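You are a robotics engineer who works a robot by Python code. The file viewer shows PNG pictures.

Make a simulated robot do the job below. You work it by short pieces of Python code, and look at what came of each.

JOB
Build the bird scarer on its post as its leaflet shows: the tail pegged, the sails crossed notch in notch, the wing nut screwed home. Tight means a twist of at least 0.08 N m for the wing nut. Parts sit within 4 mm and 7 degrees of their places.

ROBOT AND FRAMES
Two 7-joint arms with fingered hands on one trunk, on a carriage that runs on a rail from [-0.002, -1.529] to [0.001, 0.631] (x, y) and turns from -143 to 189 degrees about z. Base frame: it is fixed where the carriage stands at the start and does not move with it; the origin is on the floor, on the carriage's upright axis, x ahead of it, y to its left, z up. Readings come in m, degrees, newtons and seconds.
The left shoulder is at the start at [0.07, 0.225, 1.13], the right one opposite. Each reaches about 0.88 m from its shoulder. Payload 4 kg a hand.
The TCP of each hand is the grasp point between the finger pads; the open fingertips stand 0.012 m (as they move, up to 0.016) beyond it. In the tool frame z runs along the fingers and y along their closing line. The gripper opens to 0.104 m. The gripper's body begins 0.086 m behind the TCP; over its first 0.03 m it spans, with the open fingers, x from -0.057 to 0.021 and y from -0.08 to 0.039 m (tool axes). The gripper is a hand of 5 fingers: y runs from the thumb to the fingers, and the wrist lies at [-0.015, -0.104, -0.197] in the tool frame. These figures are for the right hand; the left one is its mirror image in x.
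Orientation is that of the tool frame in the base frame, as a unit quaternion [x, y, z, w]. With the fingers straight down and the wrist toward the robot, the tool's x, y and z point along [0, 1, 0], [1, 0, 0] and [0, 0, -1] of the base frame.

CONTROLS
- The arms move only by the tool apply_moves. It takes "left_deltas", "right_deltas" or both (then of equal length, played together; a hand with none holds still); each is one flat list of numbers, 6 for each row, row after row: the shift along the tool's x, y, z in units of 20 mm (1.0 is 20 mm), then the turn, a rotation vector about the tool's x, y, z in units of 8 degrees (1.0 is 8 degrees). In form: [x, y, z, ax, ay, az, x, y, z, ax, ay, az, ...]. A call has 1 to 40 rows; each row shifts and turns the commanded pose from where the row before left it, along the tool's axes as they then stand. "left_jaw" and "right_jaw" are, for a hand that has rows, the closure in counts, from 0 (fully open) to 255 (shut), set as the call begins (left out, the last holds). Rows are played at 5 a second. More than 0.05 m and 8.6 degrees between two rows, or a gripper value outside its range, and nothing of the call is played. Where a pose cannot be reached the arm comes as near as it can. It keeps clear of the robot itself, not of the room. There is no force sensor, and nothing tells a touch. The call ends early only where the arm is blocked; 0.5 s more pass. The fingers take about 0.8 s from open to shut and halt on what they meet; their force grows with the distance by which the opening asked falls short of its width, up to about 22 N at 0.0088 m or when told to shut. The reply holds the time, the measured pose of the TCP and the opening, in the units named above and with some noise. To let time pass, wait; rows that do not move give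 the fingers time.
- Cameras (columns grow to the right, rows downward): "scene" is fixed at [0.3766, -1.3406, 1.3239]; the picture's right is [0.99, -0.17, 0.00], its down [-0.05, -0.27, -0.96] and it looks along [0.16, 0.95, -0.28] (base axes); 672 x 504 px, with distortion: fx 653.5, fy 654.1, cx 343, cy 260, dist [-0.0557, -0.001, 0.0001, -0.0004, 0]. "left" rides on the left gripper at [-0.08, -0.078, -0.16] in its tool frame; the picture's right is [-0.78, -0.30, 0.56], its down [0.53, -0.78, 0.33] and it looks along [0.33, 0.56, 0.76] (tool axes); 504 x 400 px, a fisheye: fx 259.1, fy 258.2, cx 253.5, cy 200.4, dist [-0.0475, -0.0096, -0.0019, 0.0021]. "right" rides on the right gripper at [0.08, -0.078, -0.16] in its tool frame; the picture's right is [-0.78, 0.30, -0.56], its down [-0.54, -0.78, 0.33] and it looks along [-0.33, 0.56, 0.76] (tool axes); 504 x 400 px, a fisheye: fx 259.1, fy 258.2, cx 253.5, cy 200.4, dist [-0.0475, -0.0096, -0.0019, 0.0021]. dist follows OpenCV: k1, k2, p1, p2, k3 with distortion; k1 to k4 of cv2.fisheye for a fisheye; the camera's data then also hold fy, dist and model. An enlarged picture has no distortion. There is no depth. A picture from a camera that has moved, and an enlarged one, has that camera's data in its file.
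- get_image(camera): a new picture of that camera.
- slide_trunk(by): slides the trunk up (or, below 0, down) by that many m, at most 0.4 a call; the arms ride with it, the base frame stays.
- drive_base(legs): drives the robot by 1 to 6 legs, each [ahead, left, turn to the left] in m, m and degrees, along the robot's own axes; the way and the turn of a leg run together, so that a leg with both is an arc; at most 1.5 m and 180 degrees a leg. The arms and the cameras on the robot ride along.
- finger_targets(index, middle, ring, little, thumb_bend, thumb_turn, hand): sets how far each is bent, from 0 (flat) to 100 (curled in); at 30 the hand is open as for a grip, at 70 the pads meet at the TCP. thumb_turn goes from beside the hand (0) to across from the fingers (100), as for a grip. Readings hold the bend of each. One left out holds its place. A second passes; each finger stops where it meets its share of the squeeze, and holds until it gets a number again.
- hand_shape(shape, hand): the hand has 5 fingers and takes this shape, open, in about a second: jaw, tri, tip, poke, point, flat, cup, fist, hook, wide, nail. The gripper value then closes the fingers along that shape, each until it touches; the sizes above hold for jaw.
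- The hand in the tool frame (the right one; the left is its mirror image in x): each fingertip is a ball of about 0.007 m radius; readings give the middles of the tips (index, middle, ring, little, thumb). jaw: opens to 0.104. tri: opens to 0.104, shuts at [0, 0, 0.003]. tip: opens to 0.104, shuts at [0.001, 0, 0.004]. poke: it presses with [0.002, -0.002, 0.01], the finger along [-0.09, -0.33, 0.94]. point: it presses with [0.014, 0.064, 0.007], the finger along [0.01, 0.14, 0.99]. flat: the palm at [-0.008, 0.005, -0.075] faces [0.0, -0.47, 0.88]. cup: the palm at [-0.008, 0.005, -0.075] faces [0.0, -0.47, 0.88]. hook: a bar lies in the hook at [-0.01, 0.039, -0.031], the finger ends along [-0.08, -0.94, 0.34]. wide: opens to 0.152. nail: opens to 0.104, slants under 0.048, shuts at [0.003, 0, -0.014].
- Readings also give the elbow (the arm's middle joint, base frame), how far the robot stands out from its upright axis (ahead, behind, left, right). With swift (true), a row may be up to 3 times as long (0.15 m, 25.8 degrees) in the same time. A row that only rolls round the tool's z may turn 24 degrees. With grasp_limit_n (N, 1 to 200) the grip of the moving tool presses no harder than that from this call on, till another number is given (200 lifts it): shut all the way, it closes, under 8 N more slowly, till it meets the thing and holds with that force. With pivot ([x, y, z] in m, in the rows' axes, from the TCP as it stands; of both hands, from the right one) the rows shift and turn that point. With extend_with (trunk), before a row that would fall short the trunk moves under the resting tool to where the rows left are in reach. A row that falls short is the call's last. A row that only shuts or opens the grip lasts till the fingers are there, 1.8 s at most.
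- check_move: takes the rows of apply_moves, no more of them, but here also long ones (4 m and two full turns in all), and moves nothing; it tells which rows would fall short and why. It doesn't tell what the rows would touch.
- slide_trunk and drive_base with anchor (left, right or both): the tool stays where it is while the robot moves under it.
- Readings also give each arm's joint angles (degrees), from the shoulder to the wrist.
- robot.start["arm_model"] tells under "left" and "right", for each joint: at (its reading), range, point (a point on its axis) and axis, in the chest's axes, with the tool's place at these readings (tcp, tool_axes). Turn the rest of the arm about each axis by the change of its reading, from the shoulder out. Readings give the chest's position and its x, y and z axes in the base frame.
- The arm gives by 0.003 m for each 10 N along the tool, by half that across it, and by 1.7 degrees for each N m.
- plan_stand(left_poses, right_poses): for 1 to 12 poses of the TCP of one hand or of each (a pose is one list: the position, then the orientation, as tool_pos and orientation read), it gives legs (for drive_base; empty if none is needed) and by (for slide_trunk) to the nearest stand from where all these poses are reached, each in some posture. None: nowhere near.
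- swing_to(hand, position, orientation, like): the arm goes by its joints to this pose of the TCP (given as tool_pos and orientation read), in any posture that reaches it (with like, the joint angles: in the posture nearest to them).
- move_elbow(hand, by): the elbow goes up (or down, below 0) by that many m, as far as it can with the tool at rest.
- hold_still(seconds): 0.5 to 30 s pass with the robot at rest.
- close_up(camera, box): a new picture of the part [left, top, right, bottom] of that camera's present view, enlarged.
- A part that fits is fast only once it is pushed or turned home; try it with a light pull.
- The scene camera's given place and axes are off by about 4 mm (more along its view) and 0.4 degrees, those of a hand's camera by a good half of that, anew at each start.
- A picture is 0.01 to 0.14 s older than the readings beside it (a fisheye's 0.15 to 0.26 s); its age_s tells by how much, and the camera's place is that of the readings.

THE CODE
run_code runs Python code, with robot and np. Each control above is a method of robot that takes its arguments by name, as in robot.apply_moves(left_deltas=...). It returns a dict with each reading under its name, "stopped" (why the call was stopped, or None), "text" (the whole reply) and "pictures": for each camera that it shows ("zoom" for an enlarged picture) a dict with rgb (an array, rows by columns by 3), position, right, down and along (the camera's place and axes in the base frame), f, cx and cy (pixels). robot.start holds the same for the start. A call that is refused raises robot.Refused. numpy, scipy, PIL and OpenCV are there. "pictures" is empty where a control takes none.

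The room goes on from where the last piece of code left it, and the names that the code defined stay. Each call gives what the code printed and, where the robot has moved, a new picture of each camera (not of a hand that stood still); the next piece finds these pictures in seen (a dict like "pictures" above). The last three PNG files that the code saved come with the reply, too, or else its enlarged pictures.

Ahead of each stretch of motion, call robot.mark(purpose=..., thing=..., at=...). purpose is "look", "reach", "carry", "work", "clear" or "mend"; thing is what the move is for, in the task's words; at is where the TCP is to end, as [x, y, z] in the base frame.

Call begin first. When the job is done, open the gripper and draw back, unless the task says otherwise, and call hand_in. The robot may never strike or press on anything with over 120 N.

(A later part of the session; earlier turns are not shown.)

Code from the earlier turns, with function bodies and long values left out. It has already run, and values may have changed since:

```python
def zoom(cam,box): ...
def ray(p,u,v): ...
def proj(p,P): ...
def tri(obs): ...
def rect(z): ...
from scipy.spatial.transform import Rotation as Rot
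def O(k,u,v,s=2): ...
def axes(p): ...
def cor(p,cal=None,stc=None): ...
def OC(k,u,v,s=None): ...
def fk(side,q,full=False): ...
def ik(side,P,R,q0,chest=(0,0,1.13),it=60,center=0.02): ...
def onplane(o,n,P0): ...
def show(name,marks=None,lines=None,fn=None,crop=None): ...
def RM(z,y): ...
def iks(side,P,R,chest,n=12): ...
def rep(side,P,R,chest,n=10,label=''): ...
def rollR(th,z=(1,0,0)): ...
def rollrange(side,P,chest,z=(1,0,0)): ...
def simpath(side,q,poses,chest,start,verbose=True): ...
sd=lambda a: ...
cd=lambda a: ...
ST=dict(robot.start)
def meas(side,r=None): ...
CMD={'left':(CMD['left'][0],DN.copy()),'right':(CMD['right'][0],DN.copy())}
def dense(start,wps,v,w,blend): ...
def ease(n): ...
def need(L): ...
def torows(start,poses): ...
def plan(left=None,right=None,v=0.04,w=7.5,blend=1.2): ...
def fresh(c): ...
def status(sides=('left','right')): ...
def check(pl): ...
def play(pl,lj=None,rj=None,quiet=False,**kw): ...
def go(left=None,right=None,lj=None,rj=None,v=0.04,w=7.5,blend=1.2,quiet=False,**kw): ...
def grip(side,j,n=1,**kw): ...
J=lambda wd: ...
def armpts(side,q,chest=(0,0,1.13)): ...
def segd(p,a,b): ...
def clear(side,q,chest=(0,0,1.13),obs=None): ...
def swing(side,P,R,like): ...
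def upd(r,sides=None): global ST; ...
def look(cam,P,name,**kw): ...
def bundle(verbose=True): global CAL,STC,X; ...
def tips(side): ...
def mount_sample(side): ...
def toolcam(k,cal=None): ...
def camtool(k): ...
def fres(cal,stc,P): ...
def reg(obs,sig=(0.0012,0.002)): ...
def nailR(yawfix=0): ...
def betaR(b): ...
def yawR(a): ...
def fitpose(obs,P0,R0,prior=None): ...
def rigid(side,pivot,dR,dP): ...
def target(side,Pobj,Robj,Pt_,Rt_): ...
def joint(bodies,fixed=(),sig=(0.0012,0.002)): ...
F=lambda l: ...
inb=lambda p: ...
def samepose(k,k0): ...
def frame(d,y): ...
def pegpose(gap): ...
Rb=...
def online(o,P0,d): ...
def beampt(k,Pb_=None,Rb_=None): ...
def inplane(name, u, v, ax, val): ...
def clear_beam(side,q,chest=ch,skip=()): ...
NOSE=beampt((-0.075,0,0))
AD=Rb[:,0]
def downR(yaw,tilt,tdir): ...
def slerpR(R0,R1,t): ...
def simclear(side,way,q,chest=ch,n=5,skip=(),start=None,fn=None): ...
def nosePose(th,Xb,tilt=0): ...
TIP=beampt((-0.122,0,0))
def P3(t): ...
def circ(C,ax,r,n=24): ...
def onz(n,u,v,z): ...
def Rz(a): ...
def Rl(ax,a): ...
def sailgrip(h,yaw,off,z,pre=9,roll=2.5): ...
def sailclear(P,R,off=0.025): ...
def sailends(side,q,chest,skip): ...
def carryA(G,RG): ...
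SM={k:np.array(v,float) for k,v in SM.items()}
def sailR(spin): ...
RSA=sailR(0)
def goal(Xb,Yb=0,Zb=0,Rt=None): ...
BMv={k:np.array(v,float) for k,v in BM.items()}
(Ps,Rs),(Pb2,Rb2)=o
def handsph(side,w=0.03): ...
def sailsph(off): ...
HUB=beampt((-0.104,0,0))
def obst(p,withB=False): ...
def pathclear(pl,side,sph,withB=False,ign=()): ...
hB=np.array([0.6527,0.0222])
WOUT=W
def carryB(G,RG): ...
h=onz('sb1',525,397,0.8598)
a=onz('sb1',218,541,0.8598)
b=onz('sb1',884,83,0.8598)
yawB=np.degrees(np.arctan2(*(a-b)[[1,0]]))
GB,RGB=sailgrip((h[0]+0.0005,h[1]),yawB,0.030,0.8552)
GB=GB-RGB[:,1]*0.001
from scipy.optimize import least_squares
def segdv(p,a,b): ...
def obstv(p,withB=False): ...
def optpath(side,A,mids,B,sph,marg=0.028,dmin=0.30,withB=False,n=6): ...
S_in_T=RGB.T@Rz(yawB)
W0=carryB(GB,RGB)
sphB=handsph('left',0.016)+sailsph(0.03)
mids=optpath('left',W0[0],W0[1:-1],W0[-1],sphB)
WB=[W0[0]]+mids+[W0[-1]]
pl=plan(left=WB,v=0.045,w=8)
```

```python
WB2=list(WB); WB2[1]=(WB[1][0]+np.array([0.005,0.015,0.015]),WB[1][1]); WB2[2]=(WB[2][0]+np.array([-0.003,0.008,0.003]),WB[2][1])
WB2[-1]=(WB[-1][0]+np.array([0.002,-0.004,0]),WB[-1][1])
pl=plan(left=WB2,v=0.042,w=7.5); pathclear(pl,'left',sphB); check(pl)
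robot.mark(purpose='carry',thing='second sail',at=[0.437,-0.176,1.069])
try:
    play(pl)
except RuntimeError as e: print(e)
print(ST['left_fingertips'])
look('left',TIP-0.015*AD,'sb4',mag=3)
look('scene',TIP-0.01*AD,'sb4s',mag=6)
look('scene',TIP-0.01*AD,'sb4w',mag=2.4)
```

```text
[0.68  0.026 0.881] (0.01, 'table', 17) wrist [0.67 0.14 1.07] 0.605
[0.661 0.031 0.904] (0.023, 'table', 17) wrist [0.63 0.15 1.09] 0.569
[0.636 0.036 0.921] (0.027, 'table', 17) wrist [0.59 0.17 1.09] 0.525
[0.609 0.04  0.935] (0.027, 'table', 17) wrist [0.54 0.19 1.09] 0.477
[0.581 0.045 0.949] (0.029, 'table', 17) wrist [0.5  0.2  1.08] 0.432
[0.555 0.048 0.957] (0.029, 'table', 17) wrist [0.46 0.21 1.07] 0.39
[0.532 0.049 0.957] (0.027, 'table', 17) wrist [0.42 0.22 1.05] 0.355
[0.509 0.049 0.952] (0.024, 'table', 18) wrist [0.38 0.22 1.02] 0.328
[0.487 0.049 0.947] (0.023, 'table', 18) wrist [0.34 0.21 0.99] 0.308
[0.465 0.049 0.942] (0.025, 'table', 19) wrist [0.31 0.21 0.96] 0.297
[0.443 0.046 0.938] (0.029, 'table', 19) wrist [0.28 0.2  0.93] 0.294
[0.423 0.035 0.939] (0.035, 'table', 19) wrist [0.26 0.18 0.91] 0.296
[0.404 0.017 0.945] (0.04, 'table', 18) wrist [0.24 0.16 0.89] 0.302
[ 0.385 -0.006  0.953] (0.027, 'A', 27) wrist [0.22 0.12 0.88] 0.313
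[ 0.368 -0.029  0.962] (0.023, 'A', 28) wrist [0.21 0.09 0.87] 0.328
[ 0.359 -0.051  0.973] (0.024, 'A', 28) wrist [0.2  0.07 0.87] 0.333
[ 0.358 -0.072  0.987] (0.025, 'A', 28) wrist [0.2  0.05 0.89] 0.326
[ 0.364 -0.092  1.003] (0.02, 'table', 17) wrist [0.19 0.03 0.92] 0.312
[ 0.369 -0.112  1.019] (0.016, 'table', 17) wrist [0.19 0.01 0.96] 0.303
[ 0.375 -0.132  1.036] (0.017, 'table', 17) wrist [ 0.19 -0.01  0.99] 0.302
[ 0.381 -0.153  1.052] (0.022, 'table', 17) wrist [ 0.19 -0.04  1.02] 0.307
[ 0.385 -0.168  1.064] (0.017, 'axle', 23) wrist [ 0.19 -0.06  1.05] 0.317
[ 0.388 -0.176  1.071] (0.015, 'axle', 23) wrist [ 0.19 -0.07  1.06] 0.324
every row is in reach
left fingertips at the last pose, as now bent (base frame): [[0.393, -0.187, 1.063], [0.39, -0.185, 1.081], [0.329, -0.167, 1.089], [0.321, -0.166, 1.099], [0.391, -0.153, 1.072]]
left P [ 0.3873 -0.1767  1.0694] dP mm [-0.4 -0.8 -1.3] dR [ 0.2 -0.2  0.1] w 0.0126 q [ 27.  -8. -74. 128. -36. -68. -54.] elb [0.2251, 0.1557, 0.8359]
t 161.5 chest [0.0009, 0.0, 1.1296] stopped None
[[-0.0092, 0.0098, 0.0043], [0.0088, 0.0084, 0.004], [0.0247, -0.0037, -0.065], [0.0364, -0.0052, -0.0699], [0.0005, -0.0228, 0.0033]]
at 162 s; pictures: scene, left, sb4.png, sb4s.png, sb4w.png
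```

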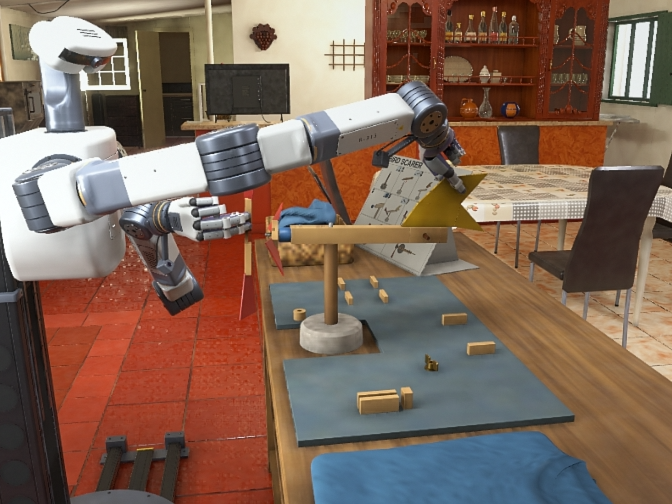

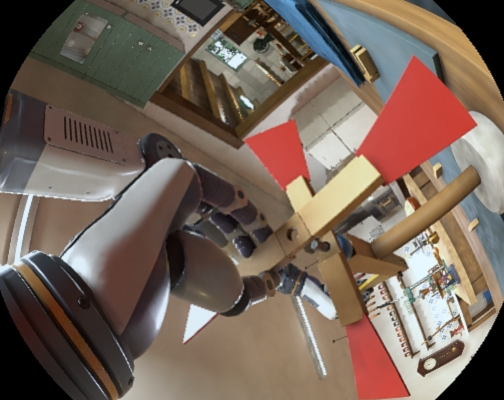

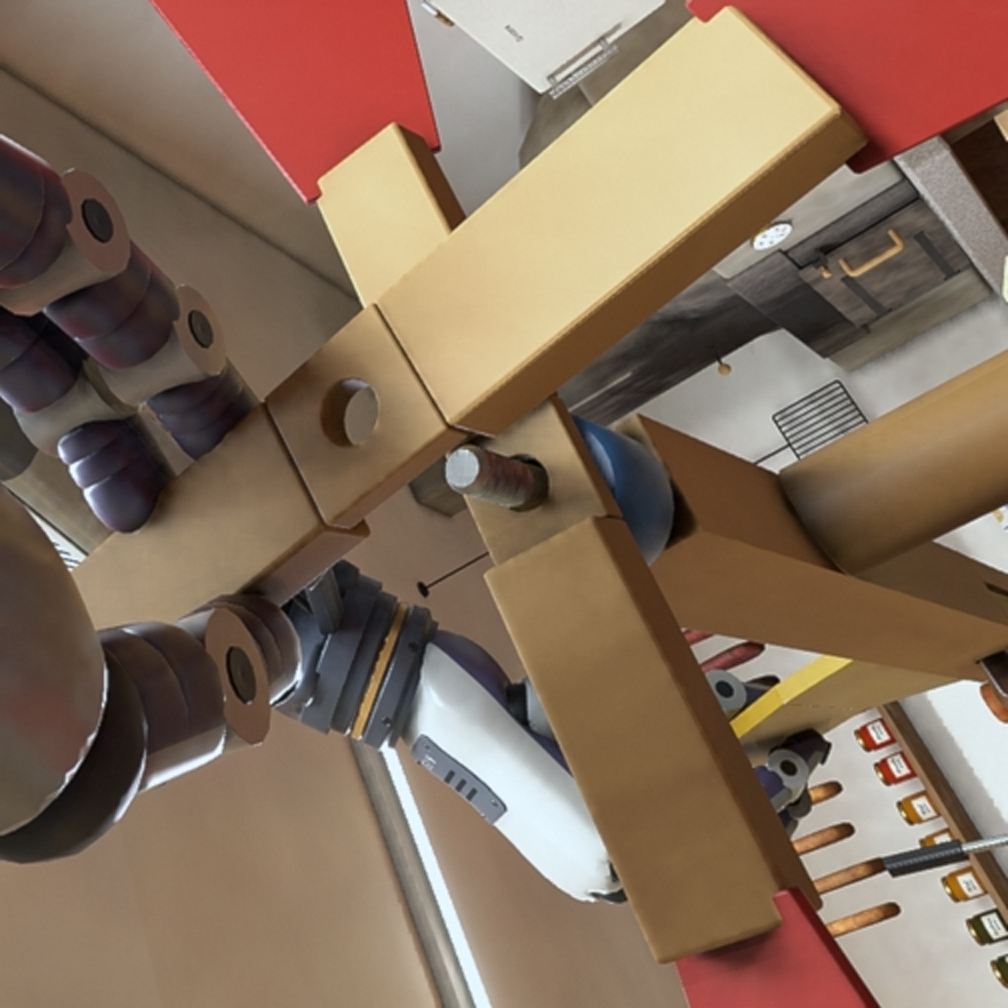

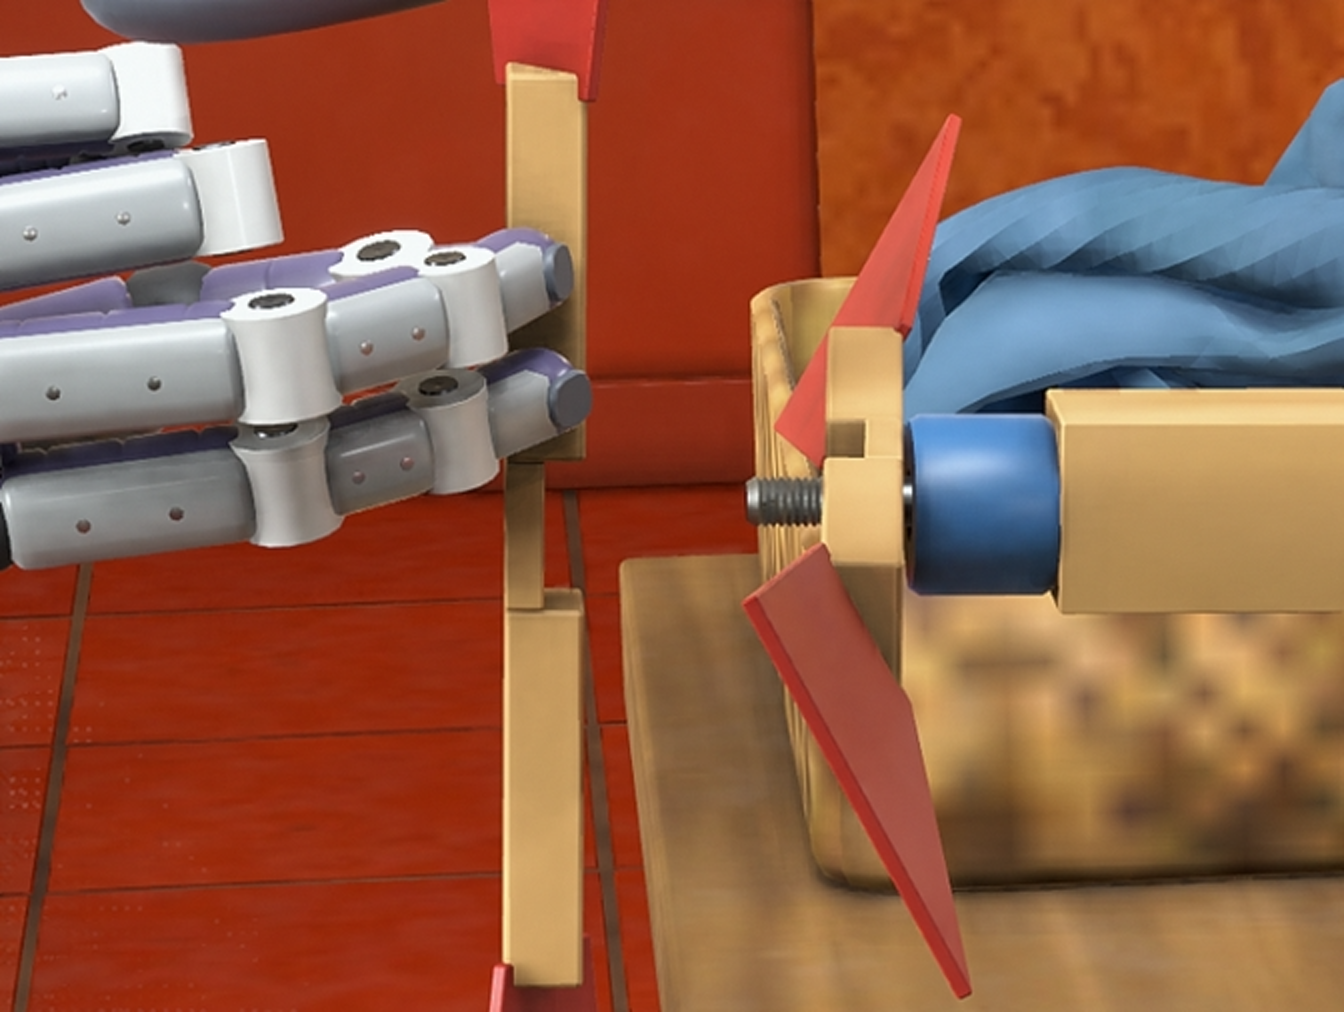

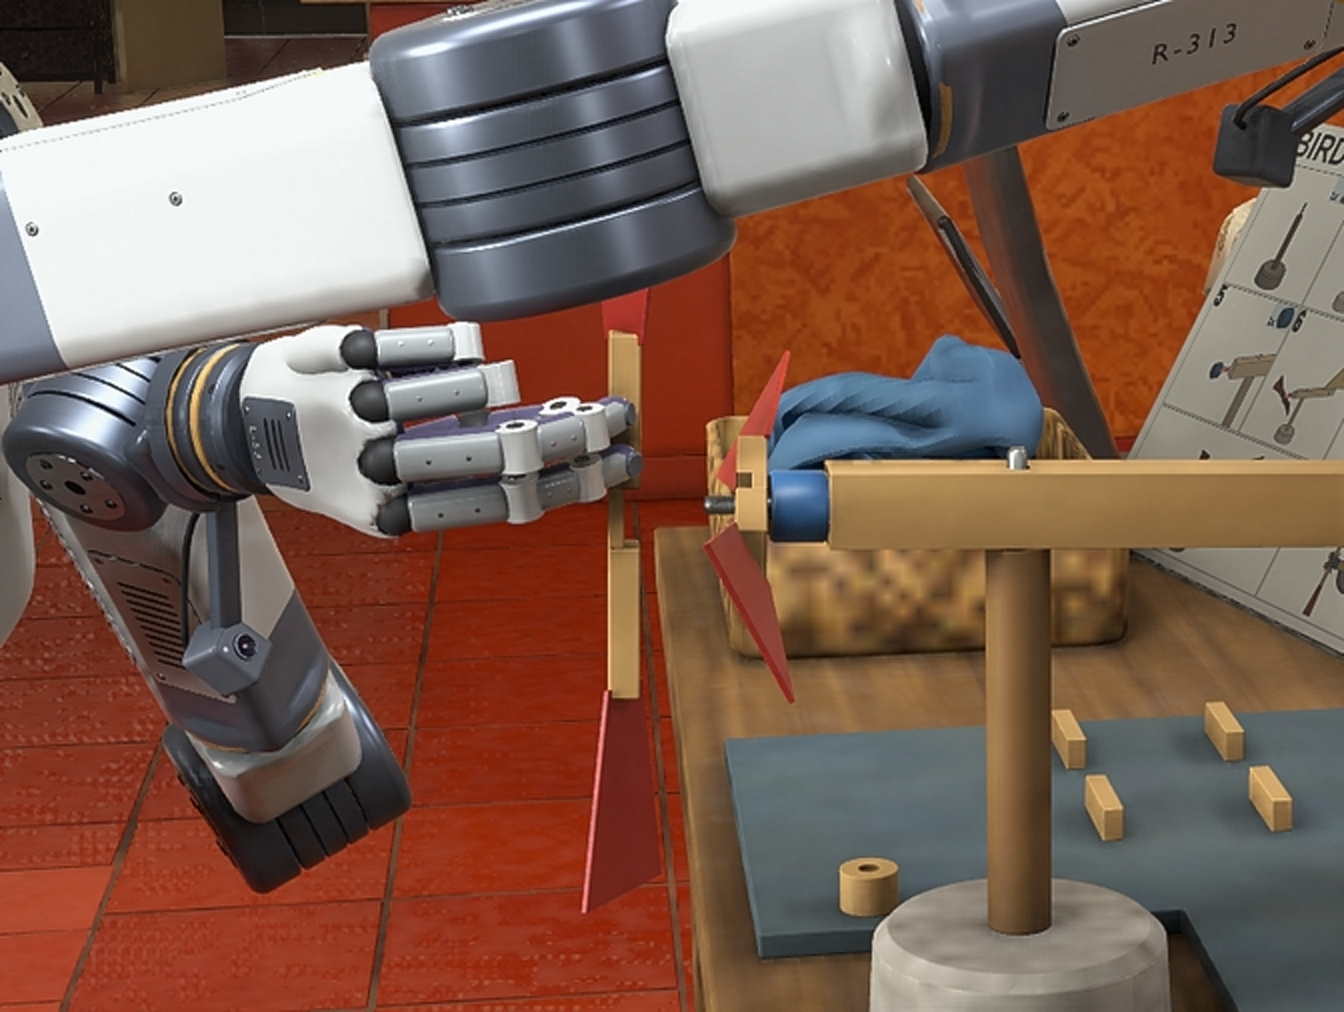

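```python
V=lambda *a: np.array(a,float)
obsBs=[('sb4',350,411,V(0,0,.006)),('sb4',375,304,V(-.0115,-.0107,.0057)),('sb4',450,424,V(-.0115,.0107,.0057)),('sb4',263,402,V(.0115,-.0107,.0057)),('sb4',327,524,V(.0115,.0107,.0057)),
 ('sb4',840,110,V(-.0697,.0107,.0057)),('sb4',866,142,V(-.0697,.0107,-.0057)),('sb4',368,534,V(.0118,.0107,-.0057)),
 ('sb4s',508,77,V(.07,-.011,.006)),('sb4s',586,77,V(.07,-.011,-.006)),('sb4s',585,458,V(.0115,-.011,-.006)),('sb4s',505,461,V(.0115,-.011,.006)),('sb4s',583,611,V(-.0115,-.011,-.006)),('sb4s',506,610,V(-.0115,-.011,.006)),('sb4s',582,985,V(-.07,-.011,-.006)),('sb4s',503,985,V(-.07,-.011,.006)),
 ('sb4w',584,912,SM['t3']),('sb4w',661,877,SM['t4'])]
obsAs=[('sb4',521,482,V(0,0,0)),('sb4',486,573,V(.0118,-.0107,.0057)),('sb4',594,517,V(.0118,.0107,.0057)),('sb4',660,963,V(.0697,-.0107,.0057)),('sb4',822,906,V(.0697,.0107,-.0057)),('sb4',393,123,V(-.0697,.0107,.0057)),
 ('sb4s',745,602,SM['t3']),('sb4s',966,997,SM['t4']),('sb4s',955,115,SM['t1']),('sb4s',777,430,SM['t2']),('sb4s',826,459,V(-.0118,-.0107,.0057)),('sb4s',828,420,V(.0118,-.0107,.0057)),('sb4s',831,327,V(.0697,-.0107,.0057)),('sb4s',903,564,V(-.0697,-.0107,-.0057))]
obsBm=[('sb4',461,469,BMv['tip']),('sb4',696,528,V(-.0747,.0117,-.0147)),('sb4',640,413,V(-.0747,-.0117,-.0147)),('sb4s',747,501,BMv['tip']),('sb4s',1063,424,BMv['nnt']),('sb4s',1061,611,BMv['nnb']),('sb4s',1047,390,BMv['nft'])]
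o=joint([(obsBs,beampt((-0.157,0,0)),sailR(90),None),(obsAs,HUB,RSA,None),(obsBm,Pb2,Rb2,[0.002,0.002,0.002,0.01,0.01,0.01])])
(PsB,RsB),(PsA,RsA),(Pb3,Rb3)=o
for n_,p,r in (('B',PsB,RsB),('A',PsA,RsA)):
    print(n_,np.round(Rb3.T@(p-Pb3)*1000,2)); print(np.round(Rb3.T@r,3))
print('B in A',np.round(RsA.T@RsB,3))
```

```text
res 0 sb4s (508, 77) [-1.5 -3.5]
   res 0 sb4s (582, 985) [0.6 4.3]
   res 0 sb4s (503, 985) [0.4 4.2]
   res 1 sb4 (822, 906) [ 4.  -2.6]
   res 2 sb4 (640, 413) [-6.3  1.2]
   res 2 sb4s (1061, 611) [-2.1  2.9]
pose [ 0.3926 -0.1697  1.0371] [ -5.56 -87.32   3.61]
pose [ 0.4411 -0.1692  1.0383] [-68.18 -65.9   66.18]
pose [ 0.5454 -0.1678  1.0347] [0.41 2.47 0.87]
   left75 [ 2.6  1.6 -0.9] [-0.04  0.07 -1.11]
B [-152.77    0.36   -4.19]
[[ 0.005  0.039 -0.999]
 [ 0.109  0.993  0.04 ]
 [ 0.994 -0.109  0.001]]
A [-104.36    0.22   -0.93]
[[ 0.079  0.009 -0.997]
 [ 0.996  0.026  0.08 ]
 [ 0.026 -1.    -0.007]]
B in A [[ 0.135  0.99  -0.04 ]
 [-0.991  0.135 -0.009]
 [-0.003  0.041  0.999]]
at 162 s; pictures: none, as the robot has not moved
```

```python
def crossR(RsA,Rb_,mix=0.0):
    Zs=-Rb_[:,0]*(1-mix)+RsA[:,2]*mix; Zs/=np.linalg.norm(Zs)
    Xs=np.cross(RsA[:,0],Zs); Xs/=np.linalg.norm(Xs)
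    if Xs[2]<0: Xs=-Xs
    return np.array([Xs,np.cross(Zs,Xs),Zs]).T
Rt=crossR(RsA,Rb3,0.2)
T1=target('left',PsB,RsB,Pb3+Rb3@V(-0.1255,0,-0.0004),Rt)
T2=target('left',PsB,RsB,Pb3+Rb3@V(-0.103,0,-0.0006),Rt)
P,R=CMD['left']; print(P,T1[0],T2[0],np.round(Rot.from_matrix(T1[1]@R.T).as_rotvec(degrees=True),1))
mid=(P+(T1[0]-P)*np.array([0.55,0.85,0.85]),slerpR(R,T1[1],0.85))
check(plan(left=[mid,T1,T2],v=0.009,w=3.5))
go(left=[mid,T1],v=0.009,w=3.5)
print(ST['left_fingertips'])
look('left',TIP+0.005*AD,'sb5',mag=2.8)
look('scene',TIP,'sb5s',mag=6)
```

```text
[ 0.3877 -0.1759  1.0707] [ 0.4151 -0.1804  1.0721] [ 0.4376 -0.1801  1.0709] [ 7.8 -0.2  1. ]
every row is in reach
left fingertips at the last pose, as now bent (base frame): [[0.443, -0.189, 1.062], [0.441, -0.19, 1.08], [0.37, -0.178, 1.089], [0.364, -0.178, 1.1], [0.441, -0.158, 1.075]]
left P [ 0.4173 -0.181   1.0734] dP mm [ 2.2 -0.6  1.3] dR [-0.  -0.1 -0.1] w 0.0126 q [ 41.  -7. -74. 126. -26. -76. -52.] elb [0.2938, 0.1649, 0.882]
t 162.9 chest [0.0009, 0.0004, 1.1297] stopped None
[[-0.0092, 0.0098, 0.0043], [0.0088, 0.0084, 0.004], [0.0247, -0.0037, -0.065], [0.0364, -0.0052, -0.0699], [0.0005, -0.0228, 0.0033]]
at 163 s; pictures: scene, left, sb5.png, sb5s.png
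```

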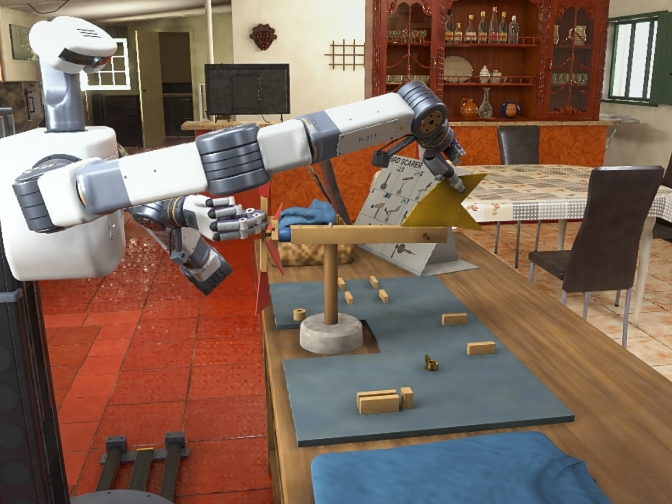

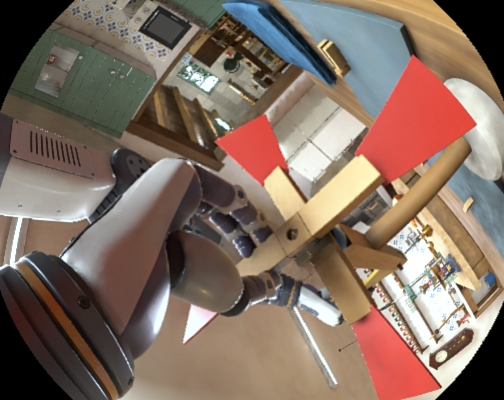

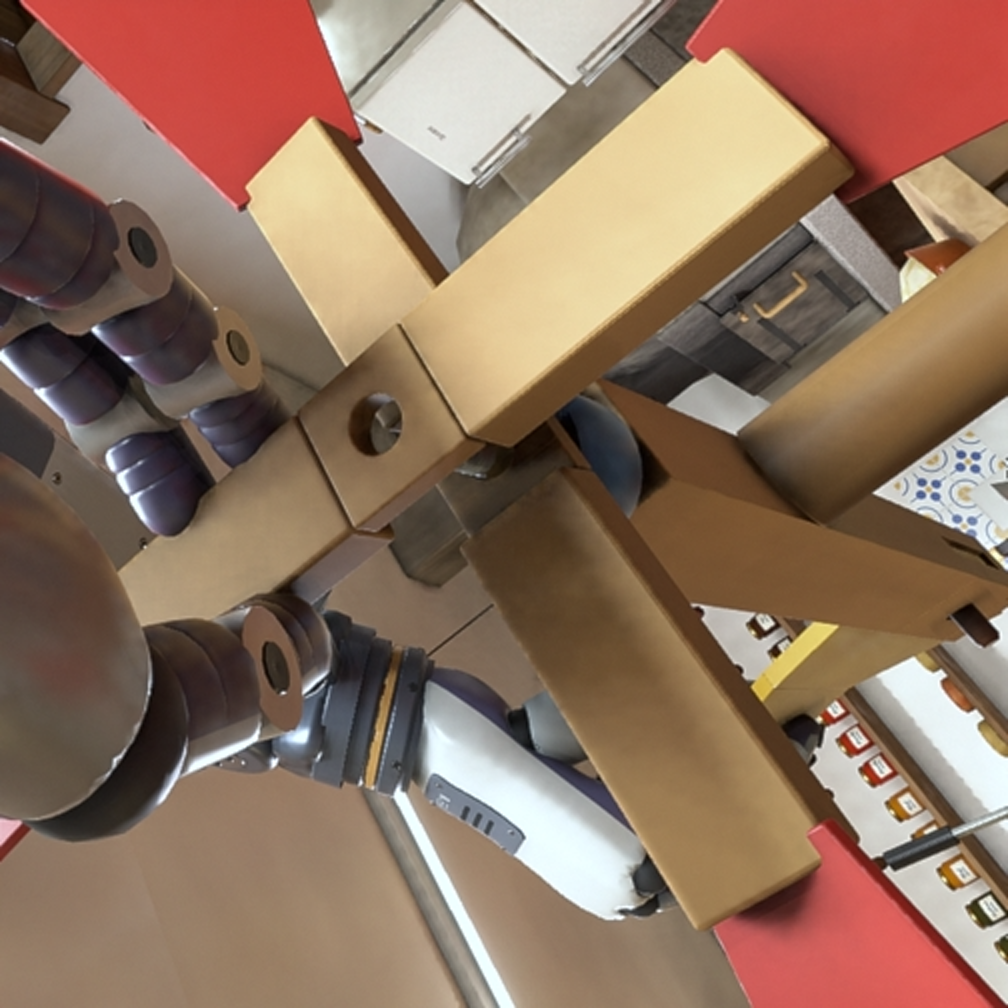

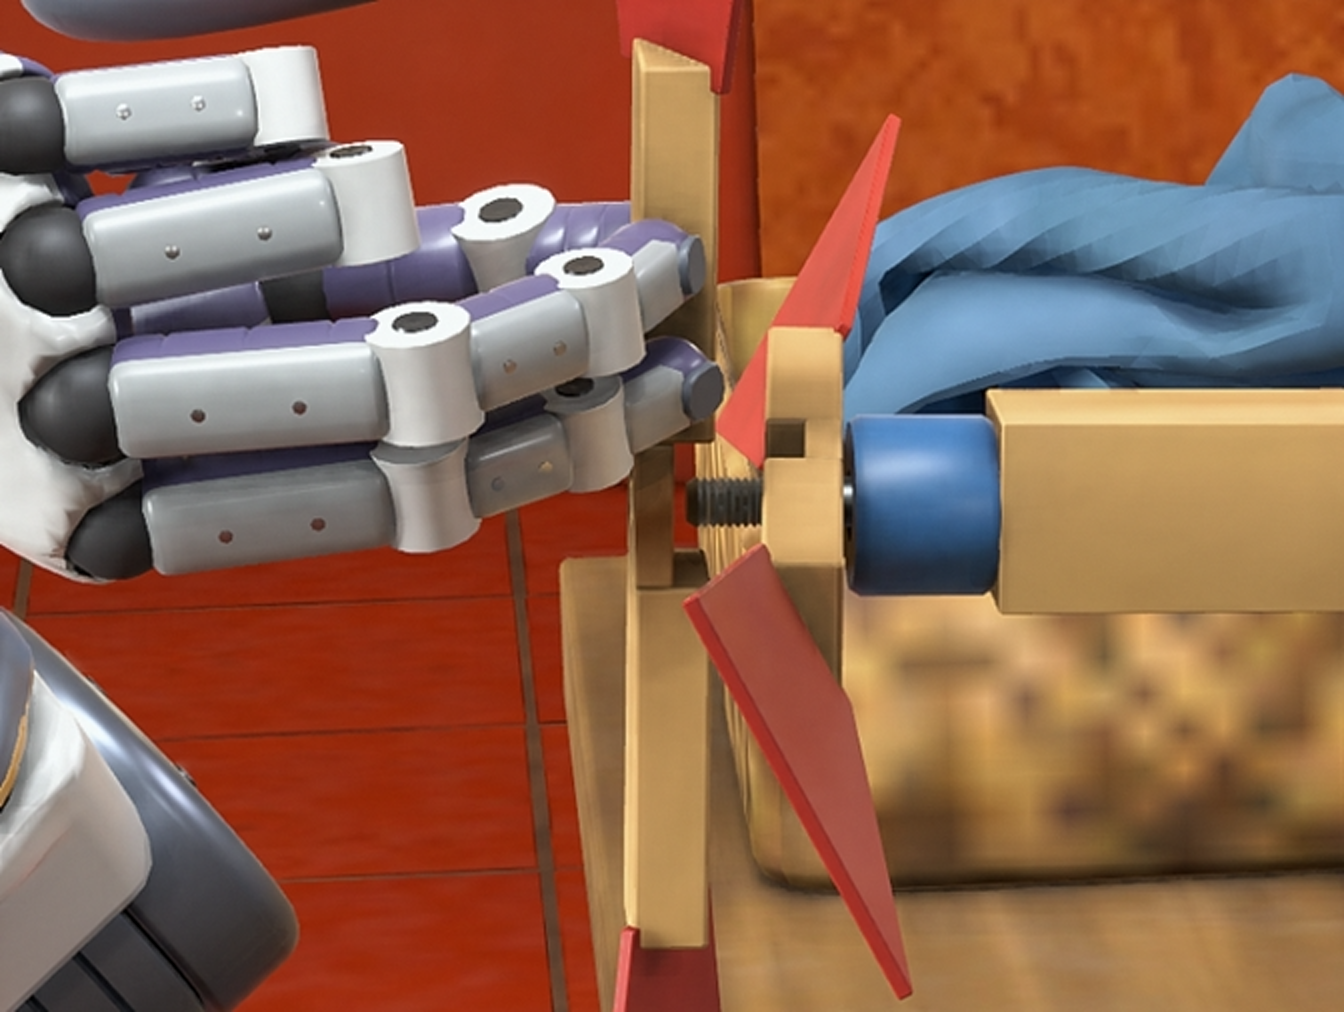

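```python
obsBs=[('sb5',377,425,V(0,0,.006)),('sb5',400,322,V(-.0115,-.0107,.0057)),('sb5',468,434,V(-.0115,.0107,.0057)),('sb5',298,413,V(.0115,-.0107,.0057)),('sb5',355,528,V(.0115,.0107,.0057)),
 ('sb5',832,144,V(-.0697,.0107,.0057)),('sb5',855,173,V(-.0697,.0107,-.0057)),('sb5',392,538,V(.0118,.0107,-.0057)),
 ('sb5s',640,69,V(.0695,-.011,.006)),('sb5s',718,69,V(.0695,-.011,-.006)),('sb5s',714,441,V(.0115,-.011,-.006)),('sb5s',712,588,V(-.0115,-.011,-.006)),('sb5s',636,587,V(-.0115,-.011,.006)),('sb5s',708,947,V(-.0695,-.011,-.006))]
obsAs=[('sb5',461,546,V(.0118,-.0107,.0057)),('sb5',561,469,V(.0118,.0107,.0057)),('sb5',697,931,V(.0697,-.0107,.0057)),('sb5',313,116,V(-.0697,.0107,.0057)),
 ('sb5s',685,602,SM['t3']),('sb5s',907,997,SM['t4']),('sb5s',895,115,SM['t1']),('sb5s',718,430,SM['t2']),('sb5s',766,459,V(-.0118,-.0107,.0057)),('sb5s',767,420,V(.0118,-.0107,.0057)),('sb5s',770,327,V(.0697,-.0107,.0057)),('sb5s',843,564,V(-.0697,-.0107,-.0057))]
obsBm=[('sb5',665,480,V(-.0747,.0117,-.0147)),('sb5',600,380,V(-.0747,-.0117,-.0147)),('sb5s',687,501,BMv['tip']),('sb5s',1003,424,BMv['nnt']),('sb5s',1001,611,BMv['nnb']),('sb5s',987,390,BMv['nft'])]
o=joint([(obsBs,beampt((-0.125,0,0)),Rt,None),(obsAs,PsA,RsA,None),(obsBm,Pb3,Rb3,[0.001,0.001,0.001,0.005,0.005,0.005])])
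(PsB,RsB),(PsA,RsA),(Pb4,Rb4)=o
for n_,p,r in (('B',PsB,RsB),('A',PsA,RsA)):
    print(n_,np.round(Rb4.T@(p-Pb4)*1000,2)); print(np.round(Rb4.T@r,3))
print('B in A',np.round(RsA.T@RsB,3))
tp=Pb4+Rb4@BMv['tip']
mk=circ(tp,Rb4[:,0],0.0028,10)+circ(PsB,RsB[:,2],0.0046,12)
look('left',tp,'sb5z',mag=6,marks=mk)
```

```text
res 0 sb5 (832, 144) [-4.3  0.1]
   res 0 sb5 (392, 538) [ 4.8 -0.8]
   res 2 sb5 (665, 480) [7.4 1. ]
   res 2 sb5 (600, 380) [-7.8 -1.7]
pose [ 0.4206 -0.1722  1.0415] [  3.12 -87.62  -1.16]
pose [ 0.4411 -0.1702  1.0385] [-68.32 -66.    66.14]
pose [ 0.5454 -0.1678  1.035 ] [0.42 2.35 1.07]
   left76 [-0.4  2.3 -0.3] [-0.05 -0.02 -0.07]
B [-124.99   -2.02    1.38]
[[-0.    -0.004 -1.   ]
 [-0.04   0.999 -0.004]
 [ 0.999  0.04  -0.   ]]
A [-104.38   -0.43   -0.81]
[[ 0.083  0.01  -0.997]
 [ 0.996  0.025  0.083]
 [ 0.026 -1.    -0.007]]
B in A [[-0.015  0.996 -0.087]
 [-1.    -0.016 -0.009]
 [-0.011  0.087  0.996]]
at 163 s; pictures: sb5z.png
```

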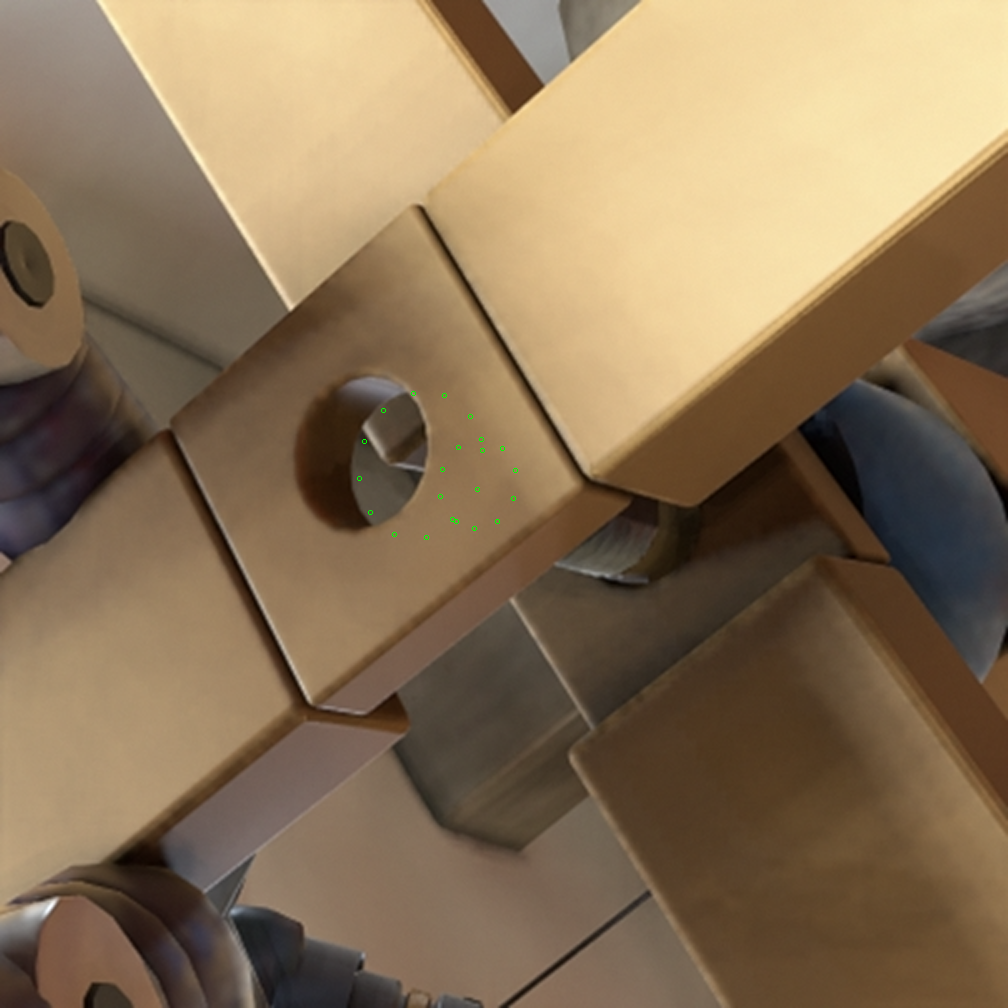

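```python
P,R=CMD['left']
dR=Rot.from_rotvec(Rb4[:,0]*np.radians(-0.8)).as_matrix()
P1=PsB+dR@(P-PsB)+Rb4@V(0.002,0.0017,-0.0017)
go(left=[(P1,dR@R)],v=0.002)
look('left',TIP+0.005*AD,'sb6',mag=2.8)
look('scene',TIP,'sb6s',mag=6)
look('left',tp,'sb6z',mag=6)
```

```text
left P [ 0.4174 -0.1776  1.0696] dP mm [ 0.4  0.7 -0.8] dR [ 0.1 -0.  -0.2] w 0.0125 q [ 44.  -5. -76. 126. -26. -77. -48.] elb [0.3084, 0.1751, 0.8896]
t 163.5 chest [0.0009, 0.0004, 1.1293] stopped None
at 164 s; pictures: scene, sb6.png, sb6s.png, sb6z.png
```

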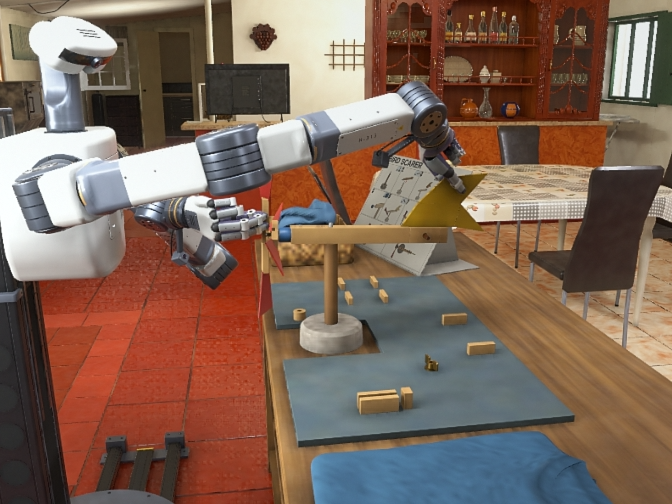

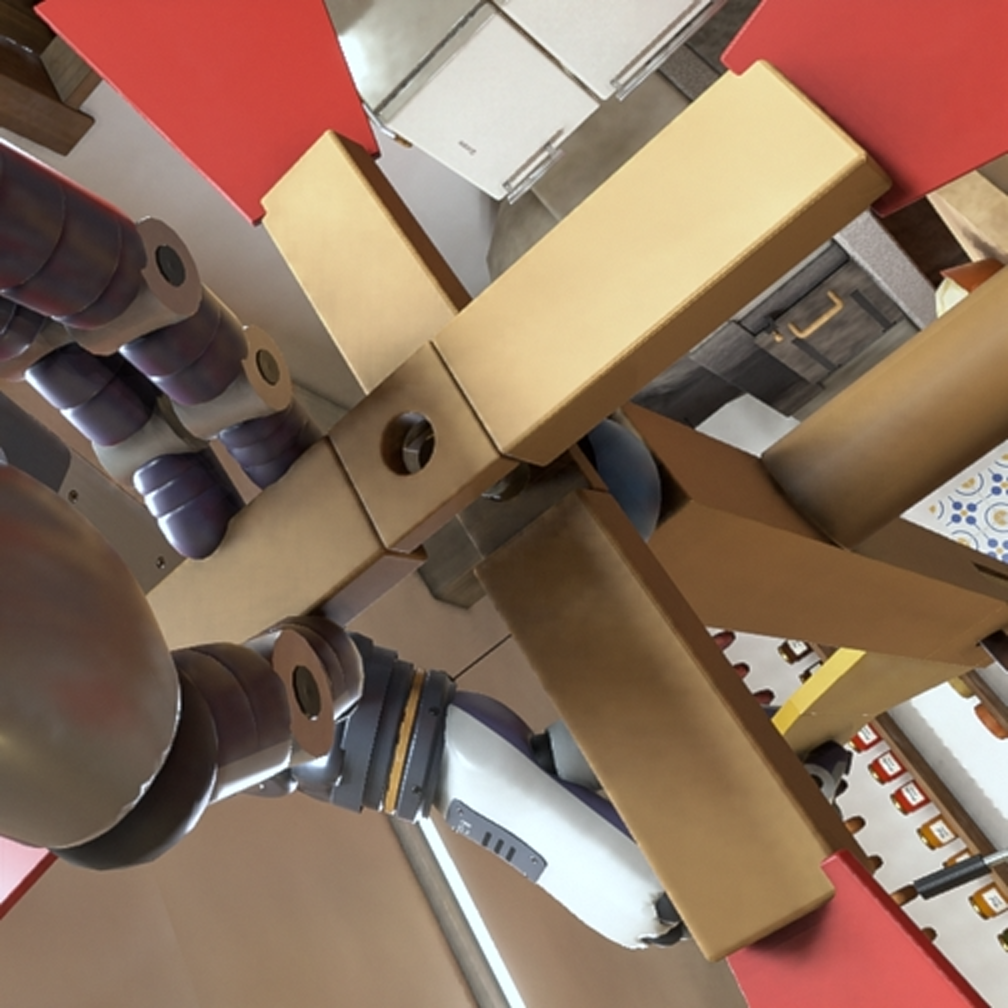

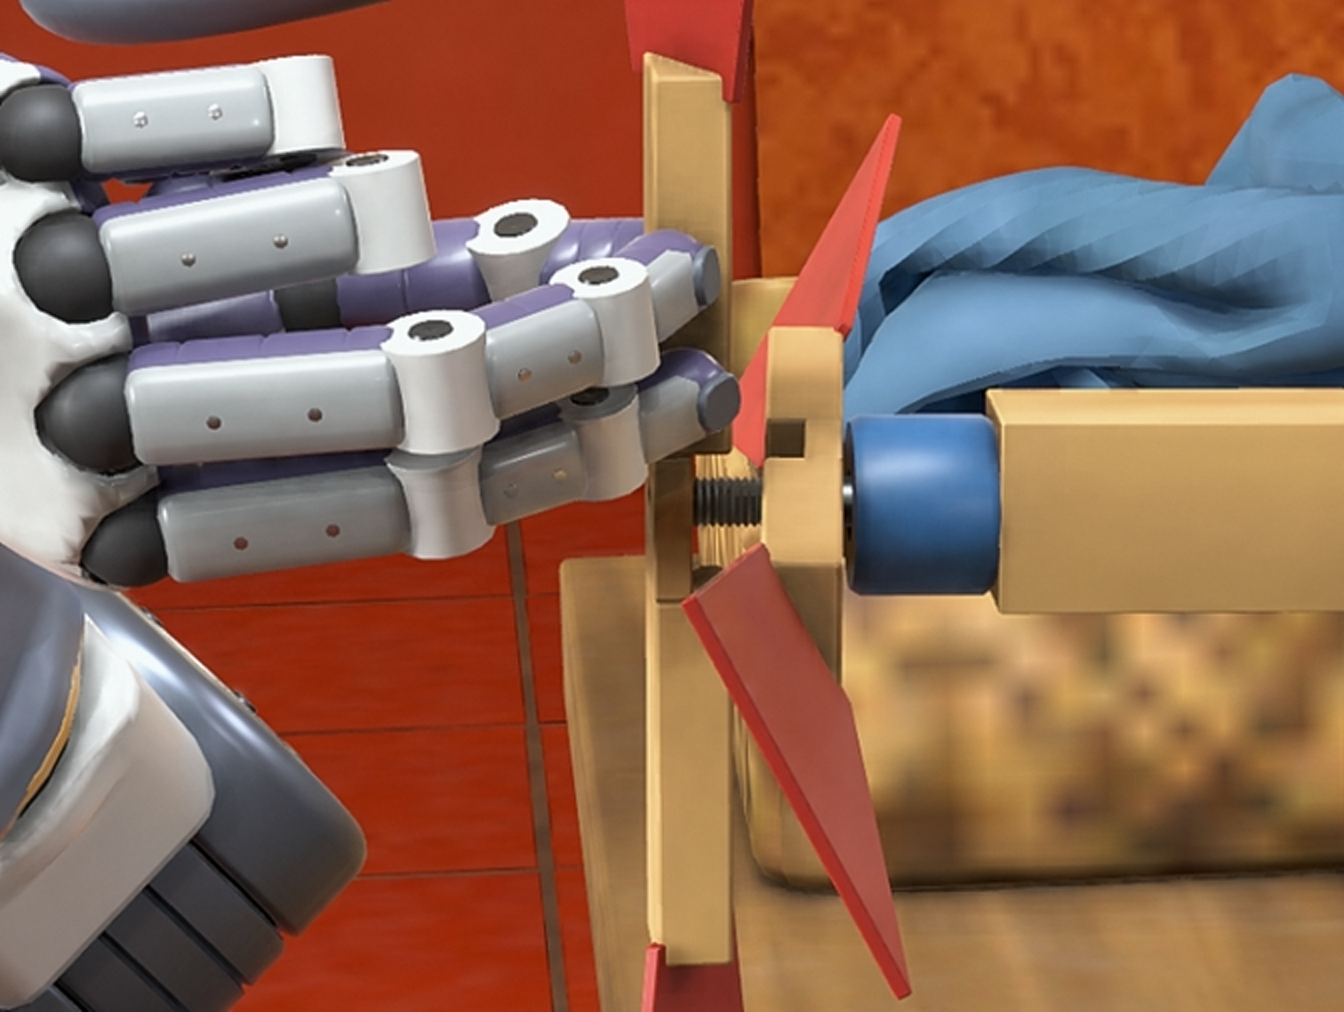

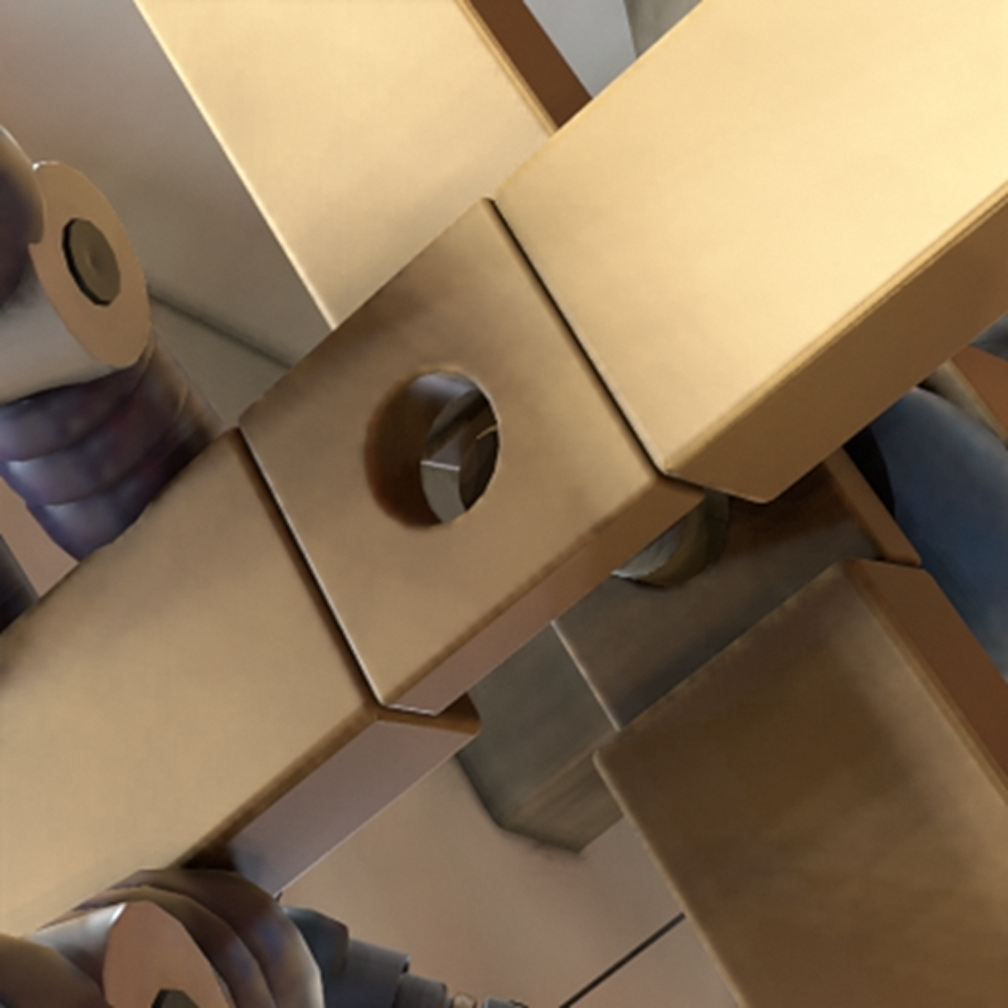

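```python
obsBs=[('sb6',408,444,V(0,0,.006)),('sb6',431,340,V(-.0115,-.0107,.0057)),('sb6',501,454,V(-.0115,.0107,.0057)),('sb6',328,435,V(.0115,-.0107,.0057)),('sb6',386,549,V(.0115,.0107,.0057)),
 ('sb6',868,155,V(-.0697,.0107,.0057)),('sb6',891,185,V(-.0697,.0107,-.0057)),('sb6',424,559,V(.0118,.0107,-.0057)),
 ('sb6s',653,80,V(.0695,-.011,.006)),('sb6s',732,80,V(.0695,-.011,-.006)),('sb6s',731,454,V(.0115,-.011,-.006)),('sb6s',655,601,V(-.0115,-.011,.006)),('sb6s',729,963,V(-.0695,-.011,-.006))]
obsAs2=[('sb6',475,568,V(.0118,-.0107,.0057)),('sb6',579,489,V(.0118,.0107,.0057)),('sb6',710,963,V(.0697,-.0107,.0057)),('sb6',328,129,V(-.0697,.0107,.0057))]+[x for x in obsAs if x[0]=='sb5s']
o=joint([(obsBs,PsB,RsB,None),(obsAs2,PsA,RsA,None)])
(PsB,RsB),(PsA2,RsA2)=o
print('B-A',np.round(Rb4.T@(PsB-PsA2)*1000,2)); print(np.round(RsA2.T@RsB,3)); print(np.round(Rb4.T@RsB,3))
```

```text
res 0 sb6 (424, 559) [ 5.1 -0.7]
   res 0 sb6s (655, 601) [-3.5 -1.1]
   res 0 sb6s (729, 963) [-0.1 -4.4]
   res 1 sb6 (475, 568) [-3.1  3.9]
pose [ 0.4233 -0.1704  1.039 ] [  2.42 -88.04  -0.44]
pose [ 0.4412 -0.169   1.038 ] [-68.39 -66.03  66.11]
   left77 [-0.3  0.4  0.4] [-0.02  0.01  0.25]
B-A [-18.    -1.1    0.31]
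[[ 0.     0.996 -0.087]
 [-1.    -0.    -0.004]
 [-0.004  0.087  0.996]]
[[-0.007 -0.004 -1.   ]
 [-0.024  1.    -0.004]
 [ 1.     0.024 -0.007]]
at 164 s; pictures: none, as the robot has not moved
```

```python
P,R=CMD['left']
P1=P+Rb4@V(0.0012,0.0008,0.0003); P2=P1+Rb4@V(0.0036,0,0)
go(left=[(P1,R),(P2,R)],v=0.002,blend=0.3)
look('left',tp,'sb7z',mag=5)
look('scene',TIP,'sb7s',mag=6)
```

```text
left P [ 0.4219 -0.1772  1.0711] dP mm [0.1 0.2 0.5] dR [ 0.1 -0.  -0.2] w 0.0125 q [ 51.  -3. -79. 125. -23. -80. -41.] elb [0.3376, 0.1855, 0.9213]
t 164.7 chest [0.0008, 0.0003, 1.13] stopped None
at 165 s; pictures: scene, left, sb7z.png, sb7s.png
```

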